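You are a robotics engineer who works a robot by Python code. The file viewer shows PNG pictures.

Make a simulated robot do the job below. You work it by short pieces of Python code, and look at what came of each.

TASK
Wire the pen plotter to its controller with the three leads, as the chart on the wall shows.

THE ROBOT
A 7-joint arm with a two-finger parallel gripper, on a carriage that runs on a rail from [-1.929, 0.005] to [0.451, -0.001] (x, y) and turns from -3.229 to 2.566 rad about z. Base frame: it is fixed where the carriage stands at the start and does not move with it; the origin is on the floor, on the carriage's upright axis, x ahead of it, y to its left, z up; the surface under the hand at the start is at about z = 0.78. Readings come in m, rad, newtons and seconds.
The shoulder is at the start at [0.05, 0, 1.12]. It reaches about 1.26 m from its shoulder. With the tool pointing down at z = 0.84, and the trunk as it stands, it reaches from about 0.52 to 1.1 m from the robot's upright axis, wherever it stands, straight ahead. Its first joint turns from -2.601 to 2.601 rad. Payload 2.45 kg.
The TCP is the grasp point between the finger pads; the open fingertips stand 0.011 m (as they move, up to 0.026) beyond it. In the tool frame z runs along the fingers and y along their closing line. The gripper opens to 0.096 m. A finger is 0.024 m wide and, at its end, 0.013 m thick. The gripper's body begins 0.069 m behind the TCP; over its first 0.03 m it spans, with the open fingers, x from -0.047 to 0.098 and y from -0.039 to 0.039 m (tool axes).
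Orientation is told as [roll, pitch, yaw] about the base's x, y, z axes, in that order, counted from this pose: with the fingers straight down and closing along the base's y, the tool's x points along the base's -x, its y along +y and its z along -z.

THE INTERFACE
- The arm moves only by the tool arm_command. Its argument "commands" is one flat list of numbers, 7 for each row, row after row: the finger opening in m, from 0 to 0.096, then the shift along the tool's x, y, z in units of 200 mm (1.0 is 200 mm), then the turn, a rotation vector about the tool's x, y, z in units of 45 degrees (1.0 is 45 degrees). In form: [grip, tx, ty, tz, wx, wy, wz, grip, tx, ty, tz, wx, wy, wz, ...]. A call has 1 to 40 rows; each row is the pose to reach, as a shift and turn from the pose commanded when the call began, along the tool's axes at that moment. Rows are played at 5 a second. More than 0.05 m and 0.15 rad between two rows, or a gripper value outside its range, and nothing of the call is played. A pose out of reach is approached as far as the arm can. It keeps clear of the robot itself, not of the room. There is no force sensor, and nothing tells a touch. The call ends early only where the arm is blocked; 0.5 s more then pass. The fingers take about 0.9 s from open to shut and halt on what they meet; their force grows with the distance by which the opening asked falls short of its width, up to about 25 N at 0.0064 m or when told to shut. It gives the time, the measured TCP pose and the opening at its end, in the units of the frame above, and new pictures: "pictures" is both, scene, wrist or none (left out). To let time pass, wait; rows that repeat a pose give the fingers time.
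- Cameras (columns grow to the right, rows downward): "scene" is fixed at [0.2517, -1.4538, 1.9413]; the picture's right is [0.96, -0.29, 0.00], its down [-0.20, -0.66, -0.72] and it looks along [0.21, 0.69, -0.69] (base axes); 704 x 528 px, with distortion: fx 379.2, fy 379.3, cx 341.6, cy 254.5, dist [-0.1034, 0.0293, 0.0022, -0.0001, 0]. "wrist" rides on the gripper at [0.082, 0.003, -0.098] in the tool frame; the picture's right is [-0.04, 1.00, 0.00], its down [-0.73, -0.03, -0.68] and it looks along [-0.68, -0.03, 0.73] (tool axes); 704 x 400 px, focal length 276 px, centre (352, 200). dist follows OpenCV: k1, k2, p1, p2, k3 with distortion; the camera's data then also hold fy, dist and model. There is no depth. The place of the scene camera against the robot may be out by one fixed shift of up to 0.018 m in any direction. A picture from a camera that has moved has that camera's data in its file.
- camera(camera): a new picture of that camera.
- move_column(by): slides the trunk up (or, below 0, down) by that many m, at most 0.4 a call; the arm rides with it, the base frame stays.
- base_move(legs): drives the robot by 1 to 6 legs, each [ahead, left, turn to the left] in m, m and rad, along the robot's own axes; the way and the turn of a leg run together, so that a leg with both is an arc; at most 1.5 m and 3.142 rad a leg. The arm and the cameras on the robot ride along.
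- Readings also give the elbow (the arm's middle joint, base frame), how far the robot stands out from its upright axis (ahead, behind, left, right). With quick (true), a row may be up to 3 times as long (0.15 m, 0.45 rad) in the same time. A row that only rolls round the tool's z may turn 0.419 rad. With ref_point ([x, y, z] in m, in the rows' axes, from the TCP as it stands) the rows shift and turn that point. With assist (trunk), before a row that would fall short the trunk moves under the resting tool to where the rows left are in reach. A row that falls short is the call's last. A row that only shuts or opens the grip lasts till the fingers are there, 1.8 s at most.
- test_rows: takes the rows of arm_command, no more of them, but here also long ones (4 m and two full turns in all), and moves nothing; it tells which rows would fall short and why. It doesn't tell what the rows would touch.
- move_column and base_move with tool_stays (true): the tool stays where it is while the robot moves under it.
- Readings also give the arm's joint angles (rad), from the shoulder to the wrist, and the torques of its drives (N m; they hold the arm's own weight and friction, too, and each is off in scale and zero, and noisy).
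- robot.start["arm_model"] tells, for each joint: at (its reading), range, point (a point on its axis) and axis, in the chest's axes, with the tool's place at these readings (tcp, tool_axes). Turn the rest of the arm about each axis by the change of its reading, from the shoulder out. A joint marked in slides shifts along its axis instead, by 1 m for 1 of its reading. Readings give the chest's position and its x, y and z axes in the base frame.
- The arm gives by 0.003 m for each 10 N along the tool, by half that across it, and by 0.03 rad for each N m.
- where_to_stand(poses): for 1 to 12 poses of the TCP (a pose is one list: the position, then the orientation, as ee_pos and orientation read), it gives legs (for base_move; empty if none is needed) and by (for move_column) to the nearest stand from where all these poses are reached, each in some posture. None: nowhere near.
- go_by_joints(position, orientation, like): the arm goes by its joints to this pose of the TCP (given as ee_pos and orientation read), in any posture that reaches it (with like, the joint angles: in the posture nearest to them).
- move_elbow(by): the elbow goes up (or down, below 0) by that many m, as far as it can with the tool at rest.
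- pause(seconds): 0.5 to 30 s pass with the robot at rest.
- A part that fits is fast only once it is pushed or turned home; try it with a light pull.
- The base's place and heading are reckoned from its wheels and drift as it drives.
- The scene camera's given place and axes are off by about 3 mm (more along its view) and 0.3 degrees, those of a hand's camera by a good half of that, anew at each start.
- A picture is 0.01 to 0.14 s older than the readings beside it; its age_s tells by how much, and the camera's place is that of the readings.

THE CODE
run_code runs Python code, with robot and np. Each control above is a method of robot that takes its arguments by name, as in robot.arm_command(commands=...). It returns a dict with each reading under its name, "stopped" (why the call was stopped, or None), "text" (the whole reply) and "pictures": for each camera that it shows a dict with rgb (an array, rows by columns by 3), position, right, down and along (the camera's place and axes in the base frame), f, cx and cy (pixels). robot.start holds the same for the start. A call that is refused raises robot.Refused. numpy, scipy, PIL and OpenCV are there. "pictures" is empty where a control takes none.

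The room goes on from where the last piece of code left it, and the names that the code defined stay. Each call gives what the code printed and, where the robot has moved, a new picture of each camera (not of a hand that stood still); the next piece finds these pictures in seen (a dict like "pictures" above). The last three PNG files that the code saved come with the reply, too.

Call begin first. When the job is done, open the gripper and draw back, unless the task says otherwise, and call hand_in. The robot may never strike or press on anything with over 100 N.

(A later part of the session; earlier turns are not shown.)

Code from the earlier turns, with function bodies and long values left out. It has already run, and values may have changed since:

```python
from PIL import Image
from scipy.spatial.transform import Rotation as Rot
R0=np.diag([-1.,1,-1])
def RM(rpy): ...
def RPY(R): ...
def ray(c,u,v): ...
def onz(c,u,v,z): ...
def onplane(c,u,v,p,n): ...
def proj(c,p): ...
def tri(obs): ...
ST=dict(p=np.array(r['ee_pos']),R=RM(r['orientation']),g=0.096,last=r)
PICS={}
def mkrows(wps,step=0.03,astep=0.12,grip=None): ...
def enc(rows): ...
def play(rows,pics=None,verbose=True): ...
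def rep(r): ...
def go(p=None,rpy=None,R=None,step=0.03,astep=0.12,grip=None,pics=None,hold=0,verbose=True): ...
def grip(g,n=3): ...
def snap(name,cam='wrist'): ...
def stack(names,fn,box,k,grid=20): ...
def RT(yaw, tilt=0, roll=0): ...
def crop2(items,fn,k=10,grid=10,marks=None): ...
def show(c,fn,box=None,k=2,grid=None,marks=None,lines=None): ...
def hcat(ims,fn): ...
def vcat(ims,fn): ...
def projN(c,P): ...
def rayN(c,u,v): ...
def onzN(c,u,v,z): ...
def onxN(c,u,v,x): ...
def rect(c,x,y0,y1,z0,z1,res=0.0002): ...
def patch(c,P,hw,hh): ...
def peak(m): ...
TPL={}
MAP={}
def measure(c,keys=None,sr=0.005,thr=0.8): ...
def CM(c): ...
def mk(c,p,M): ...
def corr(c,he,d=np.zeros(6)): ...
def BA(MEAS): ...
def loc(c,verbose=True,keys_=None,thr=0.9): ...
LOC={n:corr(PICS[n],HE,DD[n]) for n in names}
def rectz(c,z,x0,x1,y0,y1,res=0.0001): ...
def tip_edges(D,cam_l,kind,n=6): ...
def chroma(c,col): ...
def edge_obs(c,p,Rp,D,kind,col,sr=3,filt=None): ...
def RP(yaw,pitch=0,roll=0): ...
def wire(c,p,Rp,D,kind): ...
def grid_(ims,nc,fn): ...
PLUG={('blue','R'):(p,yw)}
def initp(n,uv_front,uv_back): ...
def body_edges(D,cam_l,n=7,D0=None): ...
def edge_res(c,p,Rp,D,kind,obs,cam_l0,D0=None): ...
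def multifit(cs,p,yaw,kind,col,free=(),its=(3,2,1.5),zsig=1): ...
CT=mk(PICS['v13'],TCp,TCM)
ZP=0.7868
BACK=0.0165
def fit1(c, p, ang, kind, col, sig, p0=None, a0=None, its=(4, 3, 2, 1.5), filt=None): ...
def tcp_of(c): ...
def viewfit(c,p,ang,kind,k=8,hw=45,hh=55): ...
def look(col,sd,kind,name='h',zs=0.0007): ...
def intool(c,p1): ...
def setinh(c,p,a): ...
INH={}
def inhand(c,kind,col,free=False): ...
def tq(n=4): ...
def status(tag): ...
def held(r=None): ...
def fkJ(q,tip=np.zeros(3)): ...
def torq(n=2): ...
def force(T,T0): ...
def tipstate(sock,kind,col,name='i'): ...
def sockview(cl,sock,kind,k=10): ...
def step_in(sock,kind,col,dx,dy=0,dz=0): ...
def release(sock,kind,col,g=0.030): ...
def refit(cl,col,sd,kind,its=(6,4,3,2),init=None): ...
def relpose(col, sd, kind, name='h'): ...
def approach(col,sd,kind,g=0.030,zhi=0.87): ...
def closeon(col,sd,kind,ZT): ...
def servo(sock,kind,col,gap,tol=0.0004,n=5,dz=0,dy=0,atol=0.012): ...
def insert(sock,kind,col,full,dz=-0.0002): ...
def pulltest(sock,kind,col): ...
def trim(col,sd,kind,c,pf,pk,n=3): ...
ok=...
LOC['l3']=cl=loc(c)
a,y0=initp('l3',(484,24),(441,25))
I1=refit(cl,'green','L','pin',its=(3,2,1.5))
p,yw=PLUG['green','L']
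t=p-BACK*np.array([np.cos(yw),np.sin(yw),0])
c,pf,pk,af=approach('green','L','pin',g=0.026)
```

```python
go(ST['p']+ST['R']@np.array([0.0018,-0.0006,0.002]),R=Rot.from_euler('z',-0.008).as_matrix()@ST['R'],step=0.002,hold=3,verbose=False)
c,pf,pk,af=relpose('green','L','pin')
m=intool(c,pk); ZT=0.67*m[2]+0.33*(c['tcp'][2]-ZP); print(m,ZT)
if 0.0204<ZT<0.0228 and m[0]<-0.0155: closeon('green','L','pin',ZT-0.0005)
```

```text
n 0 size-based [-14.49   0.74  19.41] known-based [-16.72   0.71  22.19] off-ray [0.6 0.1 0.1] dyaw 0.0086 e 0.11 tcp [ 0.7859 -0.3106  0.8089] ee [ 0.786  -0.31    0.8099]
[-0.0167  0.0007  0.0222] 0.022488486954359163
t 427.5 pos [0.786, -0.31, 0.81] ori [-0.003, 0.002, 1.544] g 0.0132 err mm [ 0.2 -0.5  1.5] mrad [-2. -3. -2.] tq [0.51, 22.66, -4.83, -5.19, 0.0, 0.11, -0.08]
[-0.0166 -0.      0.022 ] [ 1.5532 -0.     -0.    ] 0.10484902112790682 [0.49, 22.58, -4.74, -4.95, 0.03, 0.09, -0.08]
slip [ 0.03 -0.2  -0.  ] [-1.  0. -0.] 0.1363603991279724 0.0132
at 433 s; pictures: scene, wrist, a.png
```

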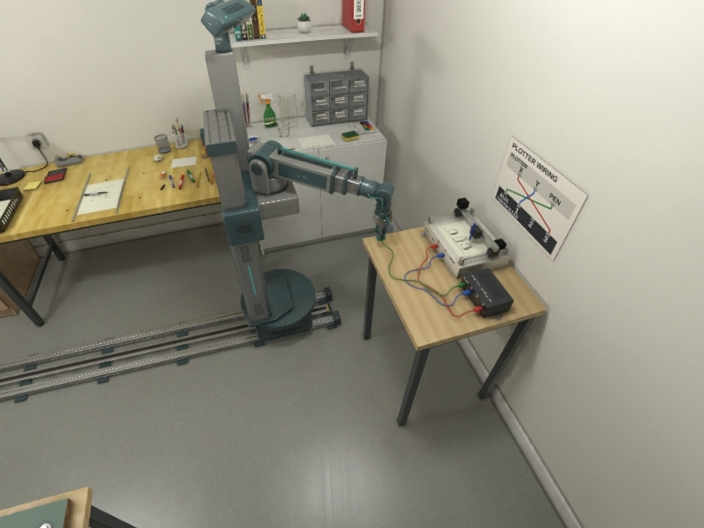

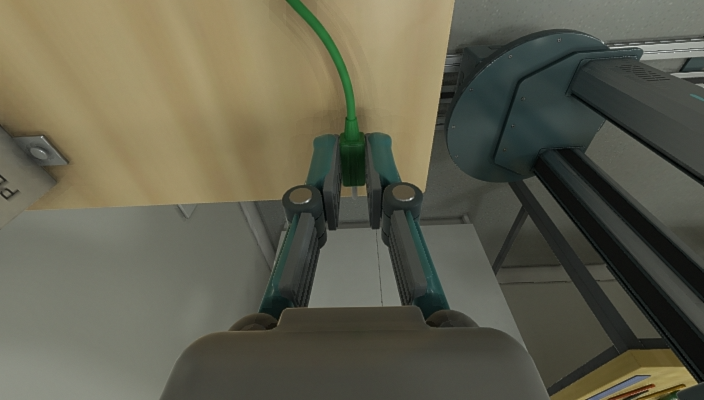

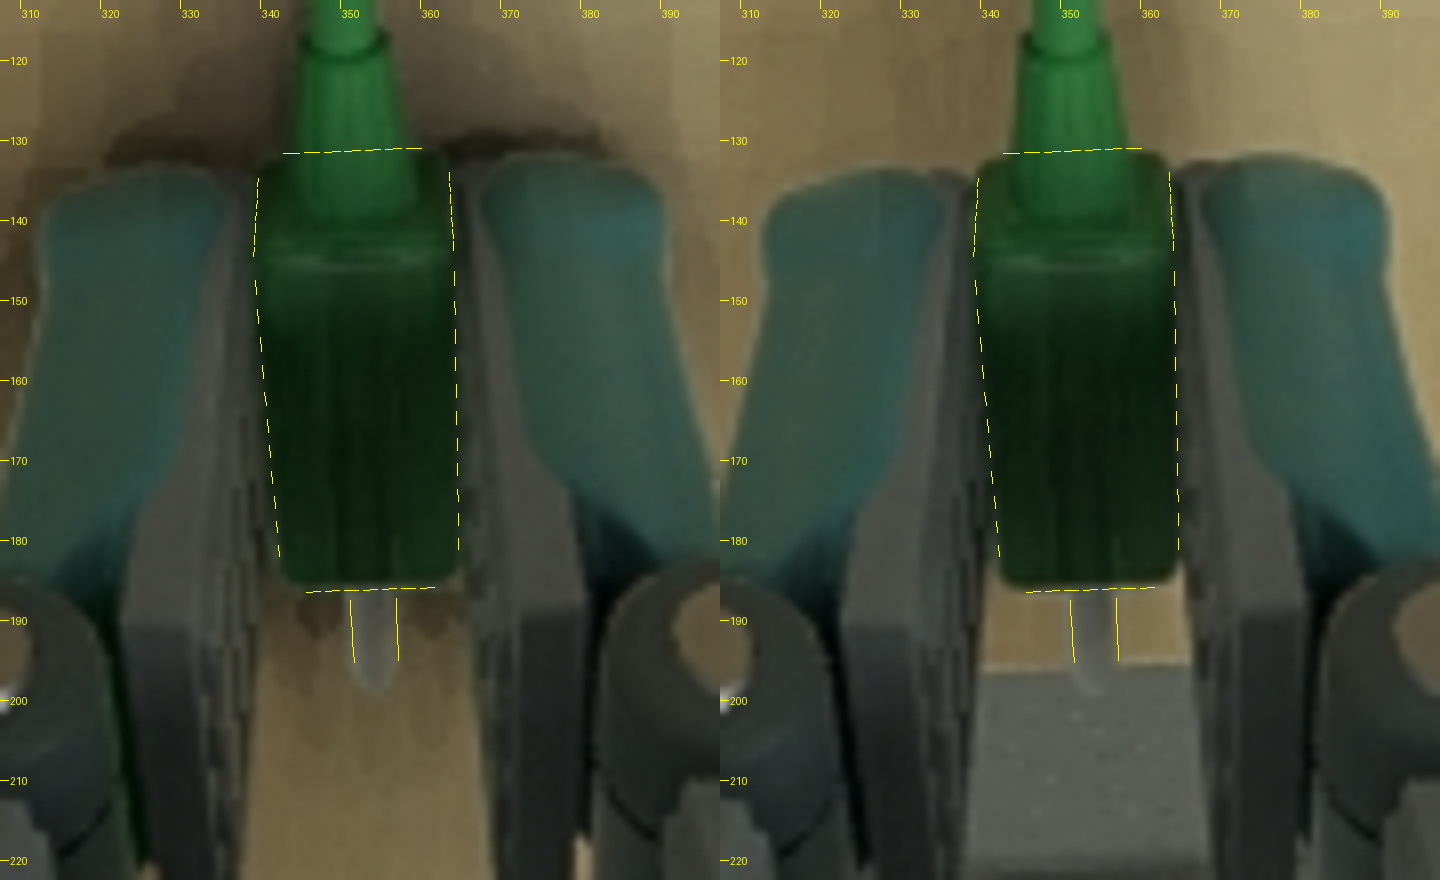

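```python
def tipuv(pT,RT_): return projN(CT,pT+RT_@[0.0135,0,0])
print('prev',tipuv(np.array([-0.0178,-0.00038,0.0224]),np.diag([-1.,1,-1])),'now',tipuv(INH['p'],INH['R']))
a=Rot.from_matrix(R0@INH['R']).as_euler('xyz'); print(a)
INH['R']=R0@Rot.from_euler('xyz',[a[0],a[1],0]).as_matrix(); INH['p'][1]=-0.00025
print('now',tipuv(INH['p'],INH['R']))
go([0.85,-0.39,0.865],R=RT(0.85),step=0.008,astep=0.08); held()
go([0.915,-0.505,0.865],R=RT(0),step=0.008,astep=0.08); held()
go([0.957,-0.5275,0.853],step=0.008); held()
go([0.968,-0.5275,0.832],step=0.005,hold=3); held()
cl,d=servo('PEN','pin','green',0.010,tol=0.0006)
sockview(cl,'PEN','pin',k=12).save('b.png')
```

```text
prev [353.9206 198.6882] now [354.6671 197.6735]
[ 0.0016 -0.0008  0.0083]
now [354.0813 197.6905]
t 435.9 pos [0.8493, -0.3919, 0.8666] ori [0.003, -0.001, 0.848] g 0.0132 err mm [-0.7 -1.9  1.6] mrad [ 3.  2. -2.] tq [1.12, 28.44, -1.49, -1.55, -0.03, 0.13, -0.05]
t 439.8 pos [0.9141, -0.5053, 0.866] ori [0.001, -0.001, 0.0] g 0.0132 err mm [-0.9 -0.3  1. ] mrad [ 1. -1.  0.] tq [0.24, 34.13, -1.31, -1.14, -0.01, 0.16, -0.07]
t 441.5 pos [0.9549, -0.5286, 0.8545] ori [-0.001, -0.001, 0.0] g 0.0132 err mm [-2.1 -1.1  1.5] mrad [-1. -1. -0.] tq [0.53, 35.41, -1.25, -1.56, 0.06, 0.16, -0.09]
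t 443.2 pos [0.9675, -0.5271, 0.8329] ori [-0.001, -0.001, 0.0] g 0.0132 err mm [-0.5  0.4  0.9] mrad [-1. -1. -0.] tq [0.7, 35.89, -2.17, -2.45, 0.05, 0.14, -0.11]
0 tip-sock mm [-22.24  -0.38   0.23] ang mrad [ 0. -1.  3.] slip [-0.08 -0.01  0.  ] [ 3. -0. -1.] n 7
1 tip-sock mm [-10.58   0.19   0.09] ang mrad [ 1. -1.  3.] slip [-0.13 -0.03  0.01] [ 1. -0. -0.] n 6
at 445 s; pictures: scene, wrist, b.png
```

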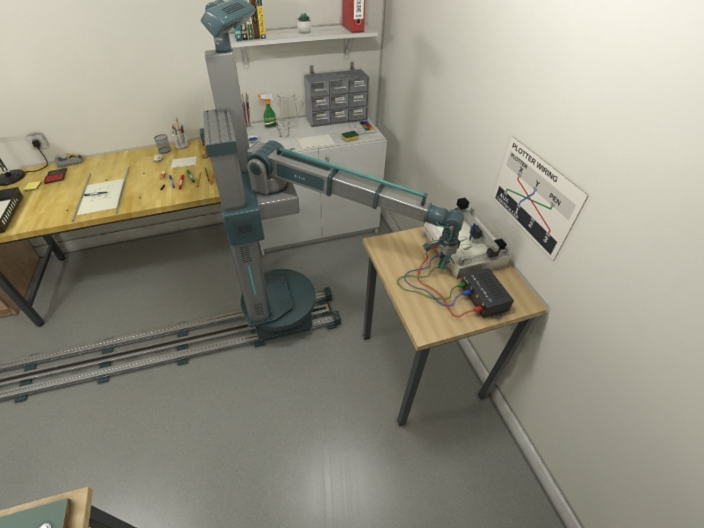

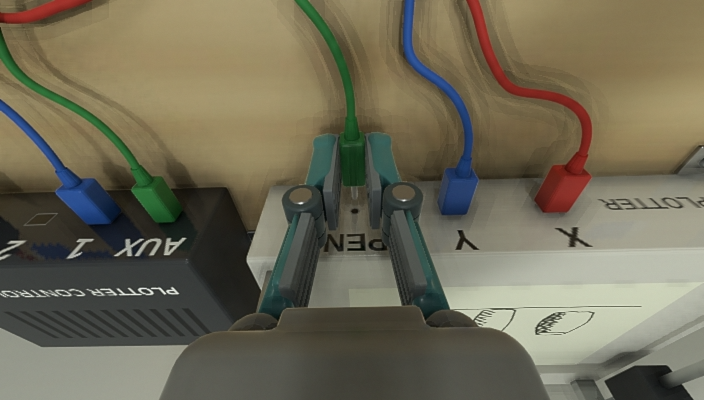

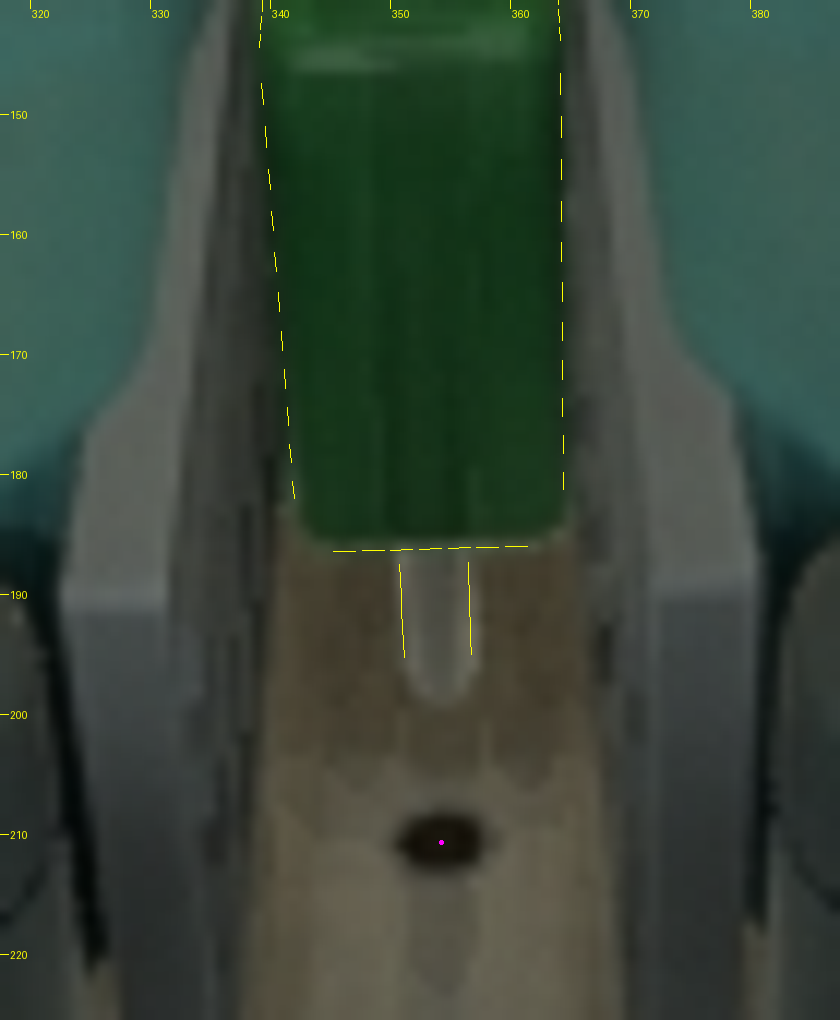

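```python
c=loc(PICS['o1'],verbose=False)
for uv in [(177,239),(199,239)]: print('base',onzN(c,*uv,0.8435))
b=onzN(c,199,239,0.8435)
for uv in [(158,271),(183,272)]: print('top',onxN(c,*uv,b[0]))
```

```text
base [ 1.035  -0.5806  0.8435]
base [ 1.0359 -0.5611  0.8435]
top [ 1.0359 -0.5816  0.8756]
top [ 1.0359 -0.5604  0.8771]
at 445 s; pictures: none, as the robot has not moved
```

```python
cl,d,F,ok=insert('PEN','pin','green',0.014,dz=-0.0001); print(ok)
sockview(cl,'PEN','pin').save('a.png')
if ok:
    ok=pulltest('PEN','pin','green'); print(ok)
```

```text
0 tip-sock mm [-10.58   0.18   0.09] ang mrad [ 1. -1.  3.] slip [-0.16 -0.03  0.  ] [ 1. -0. -1.] n 6
1 tip-sock mm [-2.12  0.05 -0.09] ang mrad [ 0. -2.  3.] slip [-0.21 -0.03  0.01] [ 1. -0. -0.] n 5
cmd [ 0.9898 -0.5273  0.8316] tip-sock [-1.02  0.65 -0.19] ang [ 0. -1.  3.] slip [-0.21 -0.07  0.  ] F [ 0.1  0.  -0. ] n 5
cmd [ 0.9913 -0.5277  0.8316] tip-sock [ 0.94  0.02 -0.21] ang [ 1. -1.  3.] slip [-0.22 -0.04  0.01] F [-0.   0.1  0.4] n 4
cmd [ 0.9928 -0.5277  0.8316] tip-sock [ 2.36 -0.09  0.12] ang [ 2. -1.  4.] slip [-0.27 -0.03  0.  ] F [ 0.9 -0.9 -0.6] n 4
cmd [ 0.9943 -0.5276  0.8316] tip-sock [ 3.43 -0.12  0.11] ang [3. 1. 5.] slip [-0.22 -0.01  0.  ] F [ 2.  -1.6  0.5] n 4
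cmd [ 0.9958 -0.5275  0.8316] tip-sock [ 4.11 -0.12  0.08] ang [2. 1. 4.] slip [-0.27 -0.01  0.  ] F [ 2.9 -1.4 -1.8] n 4
cmd [ 0.9973 -0.5273  0.8317] tip-sock [ 4.67 -0.13  0.12] ang [3. 4. 5.] slip [-0.3  -0.03 -0.  ] F [ 3.8 -1.5  1. ] n 4
cmd [ 0.9988 -0.5272  0.8317] tip-sock [ 6.71 -0.08  0.12] ang [1. 2. 3.] slip [-0.19 -0.04  0.  ] F [ 2.9 -0.4  0.7] n 4
cmd [ 1.0003 -0.5272  0.8316] tip-sock [ 7.67 -0.11  0.13] ang [3. 4. 6.] slip [-0.29 -0.02  0.  ] F [ 4.1 -2.1  1.2] n 4
cmd [ 1.0018 -0.527   0.8315] tip-sock [ 8.2  -0.05  0.13] ang [1. 4. 4.] slip [-0.24 -0.06  0.  ] F [ 5.8 -0.4  1.3] n 4
cmd [ 1.0033 -0.527   0.8314] tip-sock [ 9.2  -0.1   0.11] ang [2. 9. 5.] slip [-0.22 -0.04 -0.  ] F [ 8.7 -1.1  1.8] n 4
cmd [ 1.0048 -0.5269  0.8312] tip-sock [ 9.7  -0.07  0.1 ] ang [-1.  8.  3.] slip [-0.23 -0.1   0.  ] F [10.4  0.7 -0.4] n 4
cmd [ 1.0063 -0.527   0.8313] tip-sock [12.17 -0.05  0.09] ang [-1.  5.  3.] slip [-0.33 -0.03 -0.01] F [ 8.6  0.5 -0.8] n 4
cmd [ 1.0078 -0.527   0.8313] tip-sock [13.49 -0.06  0.09] ang [-1.  4.  3.] slip [-0.42 -0.09 -0.  ] F [ 8.7  0.7 -0.9] n 4
cmd [ 1.0093 -0.527   0.8314] tip-sock [13.97 -0.07  0.05] ang [ 0. 10.  6.] slip [-0.33 -0.03 -0.  ] F [10.2 -1.4  2.6] n 4
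cmd [ 1.0108 -0.5269  0.8312] tip-sock [13.99 -0.07  0.03] ang [-1. 11.  4.] slip [-0.43 -0.01 -0.01] F [12.9  0.3  0.2] n 4
cmd [ 1.0123 -0.527   0.8312] tip-sock [13.99 -0.07  0.02] ang [-1. 12.  5.] slip [-0.44 -0.09 -0.01] F [15.2  0.3  0.5] n 4
True
cmd [ 1.0063 -0.527   0.8312] tip-sock [14.06 -0.05  0.11] ang [-1.  1.  3.] slip [-0.38 -0.04 -0.  ] F [4.5 0.  1.4] n 4
cmd [ 1.0053 -0.527   0.8311] tip-sock [13.98 -0.04  0.07] ang [1. 3. 4.] slip [-0.37 -0.04  0.  ] F [ 2.1 -1.3  1.1] n 4
cmd [ 1.0043 -0.527   0.831 ] tip-sock [13.97 -0.04  0.07] ang [1. 1. 3.] slip [-0.29 -0.03 -0.01] F [ 0.1 -0.5  0.9] n 4
cmd [ 1.0033 -0.527   0.8309] tip-sock [14.01 -0.05  0.13] ang [ 0. -6.  2.] slip [-0.33 -0.03 -0.  ] F [-3.8  0.7 -0.1] n 4
cmd [ 1.0061 -0.527   0.8309] tip-sock [14.03 -0.01  0.09] ang [1. 0. 4.] slip [-0.38 -0.02 -0.  ] F [ 1.9 -0.7  0.5] n 4
True
at 473 s; pictures: scene, wrist, a.png
```

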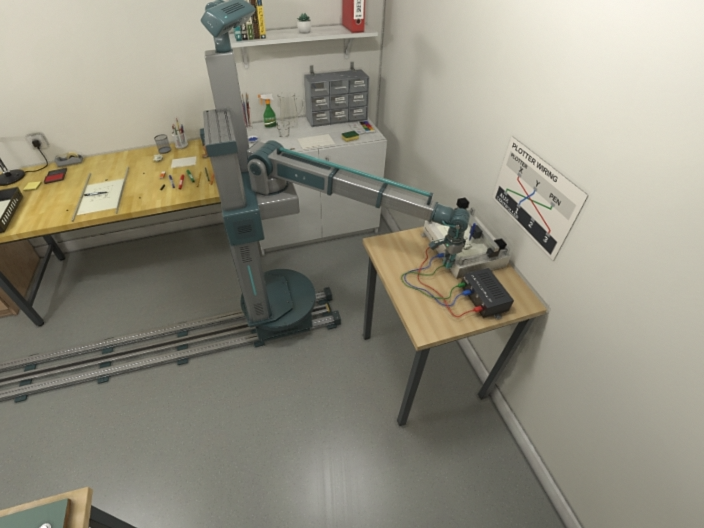

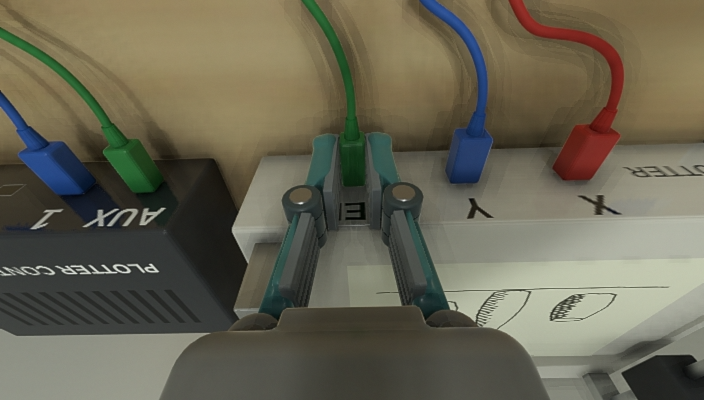

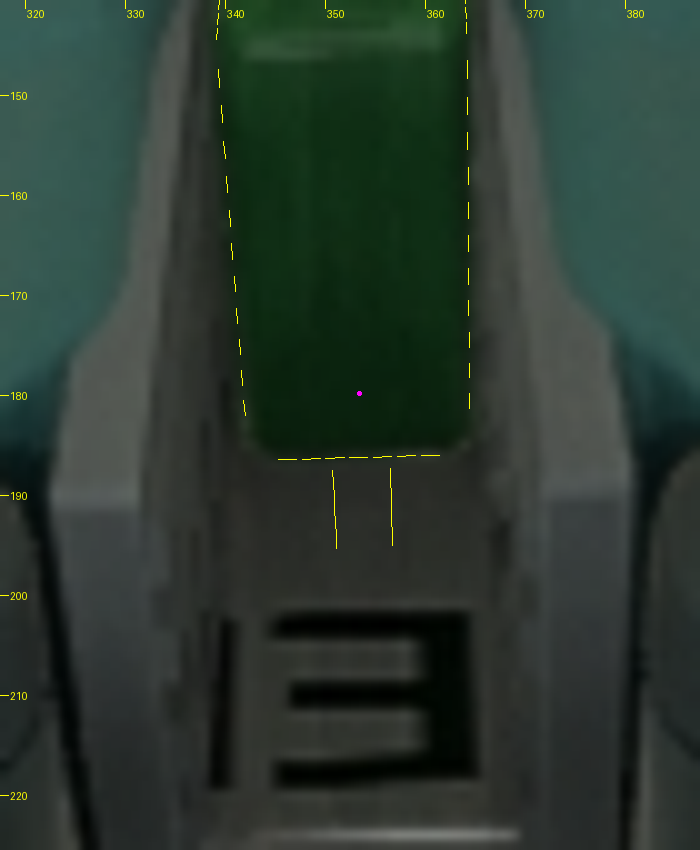

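```python
release('PEN','pin','green',g=0.026)
go([0.97,-0.53,0.89],verbose=False)
ALL=dict(X=('usb','red'),Y=('usb','blue'),PEN=('pin','green'),AUX=('pin','green'),S1=('usb','blue'),S3=('usb','red'))
go([0.965,-0.588,0.885],R=RT(0,0),hold=3); c=snap('fin'); cl=loc(c,keys_=[k for k in TPL if k.startswith('l') or k=='S2'])
for k,(kind,col) in ALL.items():
    p1,a1,e,n=fit1(cl,MAP[k],(0,0,0),kind,col,[0.003,0.003,0.00005,0.05,0.002,0.01],its=(3,2),filt=lambda q,tag:tag[0]=='b')
    print(k,col,'body front - socket mm',np.round((p1-MAP[k])*1000,2),'yaw',round(a1[0],3),round(e,2),n)
Image.fromarray(c['rgb']).rotate(180).resize((1408,800),Image.BICUBIC).save('a.png')
go([0.93,-0.58,1.0],verbose=False)
print(robot.test_rows(commands=enc(mkrows([([1.0,-0.58,1.08],RT(0,1.1))])))['text'])
```

```text
t 474.4 pos [1.0046, -0.5289, 0.8306] ori [0.003, 0.001, 0.001] g 0.026 err mm [-1.5 -1.9 -0.3] mrad [3. 1. 1.] tq [0.56, 37.69, -2.1, -2.45, 0.05, 0.08, -0.08]
loc [-0.7  0.6  0.1 -0.6  0.1 -0.2] ['lX', 'lY', 'lAUX', 'lS1', 'lS2'] max e 0.09
plug front - socket mm [-0.37  0.02  0.  ] [ 0.0025  0.0001 -0.    ] 0.15890389506083663 43
t 478.7 pos [0.9649, -0.591, 0.8851] ori [0.003, 0.001, 0.001] g 0.026 err mm [-0.1 -3.   0.1] mrad [3. 1. 1.] tq [0.07, 37.73, -0.18, -0.58, -0.06, 0.17, -0.06]
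loc [-1.3 -0.3 -0.9  0.2  0.6  0.6] ['lX', 'lY', 'lS1', 'S2', 'lS2', 'lS3'] max e 0.08
X red body front - socket mm [-0.02  0.03 -0.01] yaw 0.01 0.11 42
Y blue body front - socket mm [-0.07 -0.12 -0.  ] yaw 0.002 0.06 44
PEN green body front - socket mm [-0.22 -0.08  0.  ] yaw -0.005 0.11 43
AUX green body front - socket mm [-0.06 -0.18 -0.  ] yaw 0.003 0.12 32
S1 blue body front - socket mm [-0.05  0.09  0.  ] yaw 0.002 0.13 44
S3 red body front - socket mm [-0.33 -0.18 -0.  ] yaw -0.027 0.2 43
every row is in reach
at 480 s; pictures: scene, wrist, a.png
```

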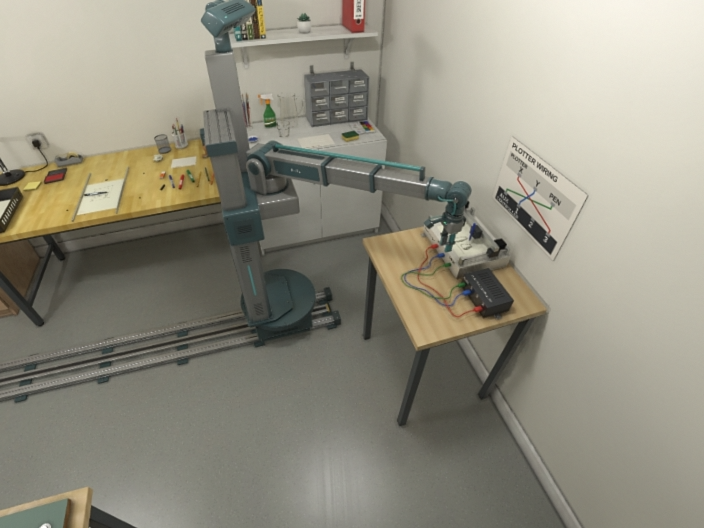

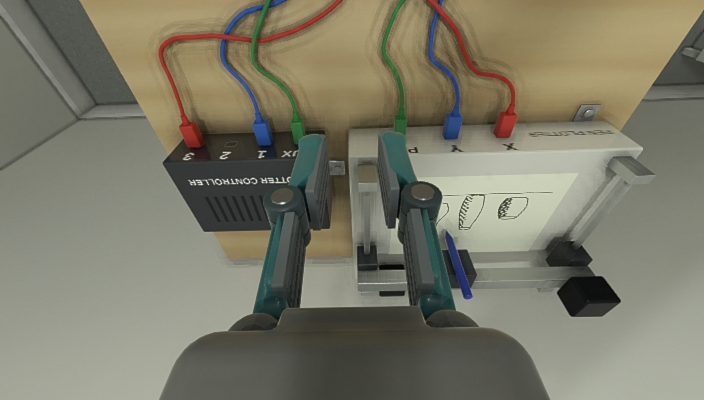

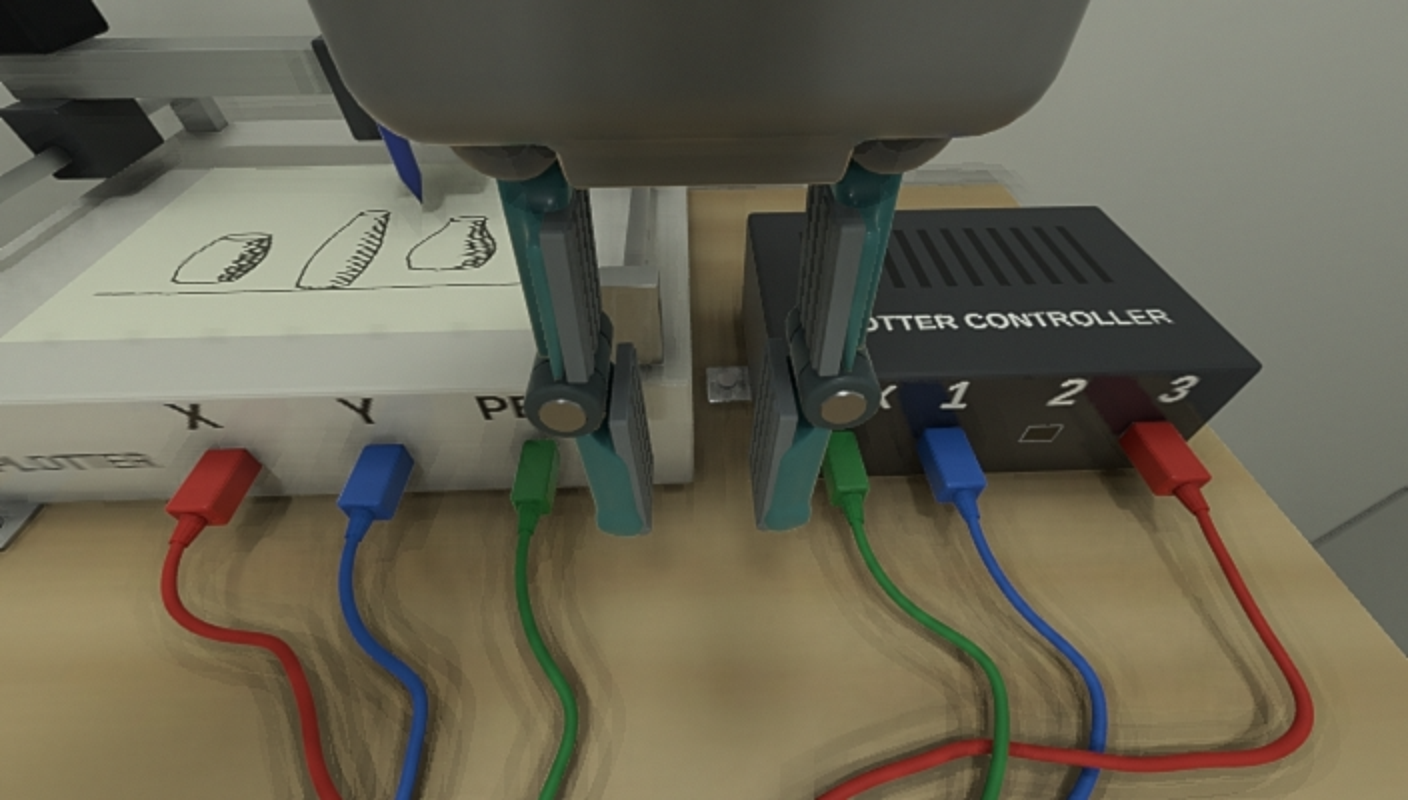

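```python
grip(0.096,3)
go([1.0,-0.58,1.10],R=RT(0,1.1),hold=2); c=snap('chart')
Image.fromarray(c['rgb']).rotate(180).resize((1408,800),Image.BICUBIC).save('a.png')
go([0.88,-0.57,1.05],R=RT(0,-0.1),hold=2)
ST['last']=robot.pause(seconds=3); c=snap('end')
Image.fromarray(c['rgb']).rotate(180).resize((1408,800),Image.BICUBIC).save('b.png')
go([0.82,-0.40,1.14],R=RT(0,0),hold=2)
```

```text
t 481.8 pos [0.9298, -0.5805, 1.0007] ori [0.003, 0.001, 0.001] g 0.0956 err mm [-0.2 -0.5  0.7] mrad [3. 1. 1.] tq [0.56, 36.67, 4.01, 3.82, 0.05, 0.09, -0.08]
t 484.4 pos [0.9996, -0.5797, 1.1012] ori [-0.005, -1.099, -0.002] g 0.0956 err mm [-0.4  0.3  1.2] mrad [-2.  1. -6.] tq [1.08, 33.29, 3.59, 3.33, 1.29, 0.6, -0.13]
t 486.9 pos [0.8799, -0.5699, 1.0518] ori [-0.003, 0.096, 0.0] g 0.0956 err mm [-0.1  0.1  1.8] mrad [-3. -4.  0.] tq [0.19, 34.69, 6.16, 6.08, -0.16, -0.02, -0.14]
t 491.8 pos [0.8179, -0.4008, 1.1407] ori [-0.002, 0.002, 0.003] g 0.0956 err mm [-2.1 -0.8  0.7] mrad [-2.  2.  3.] tq [0.41, 27.02, 11.52, 11.73, 0.15, 0.04, -0.01]
at 492 s; pictures: scene, wrist, a.png, b.png
```

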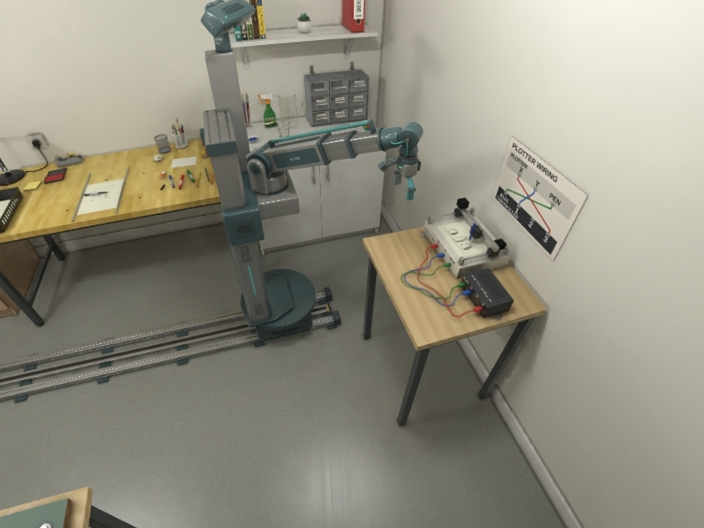

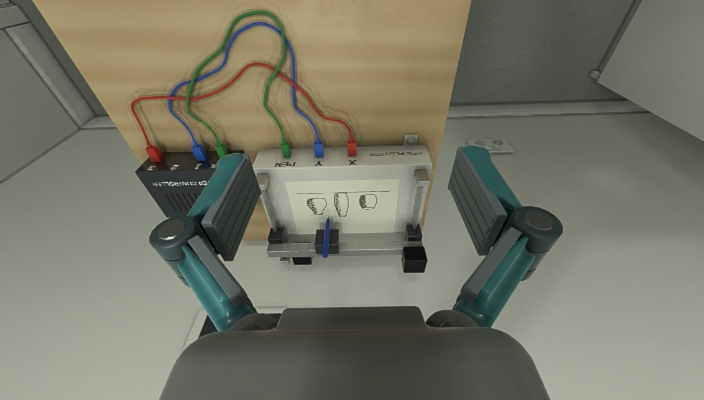

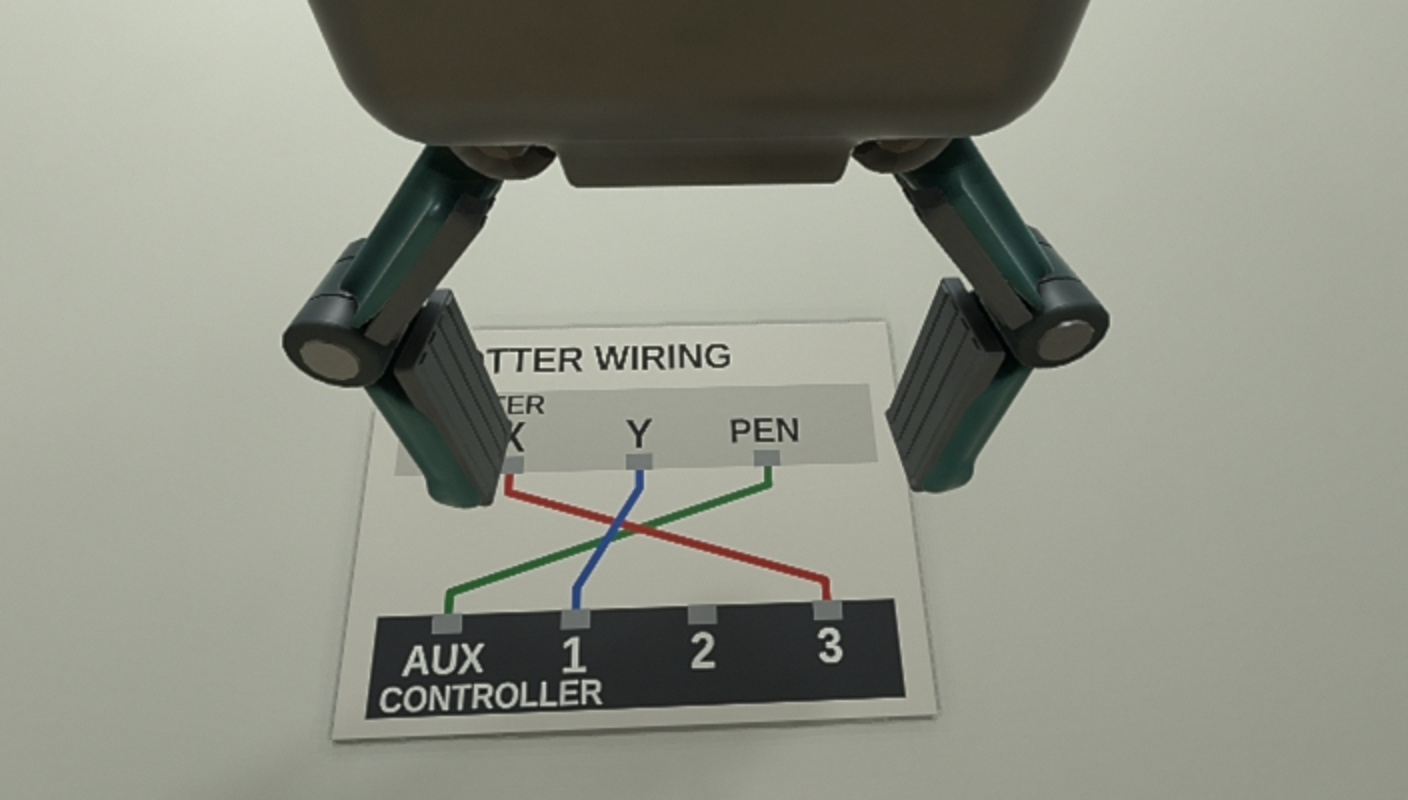

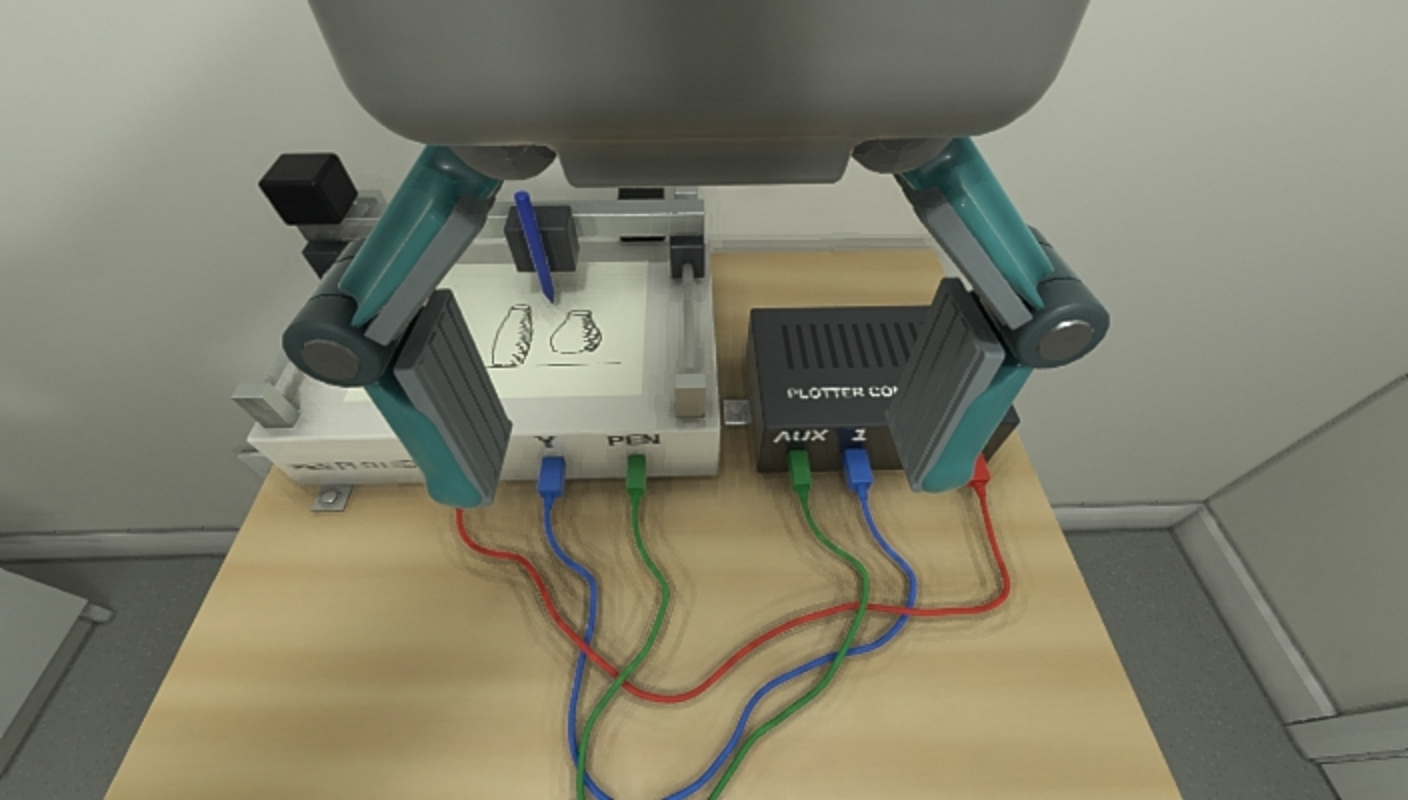

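Request:
hand_in()

```text
Handed in.
```

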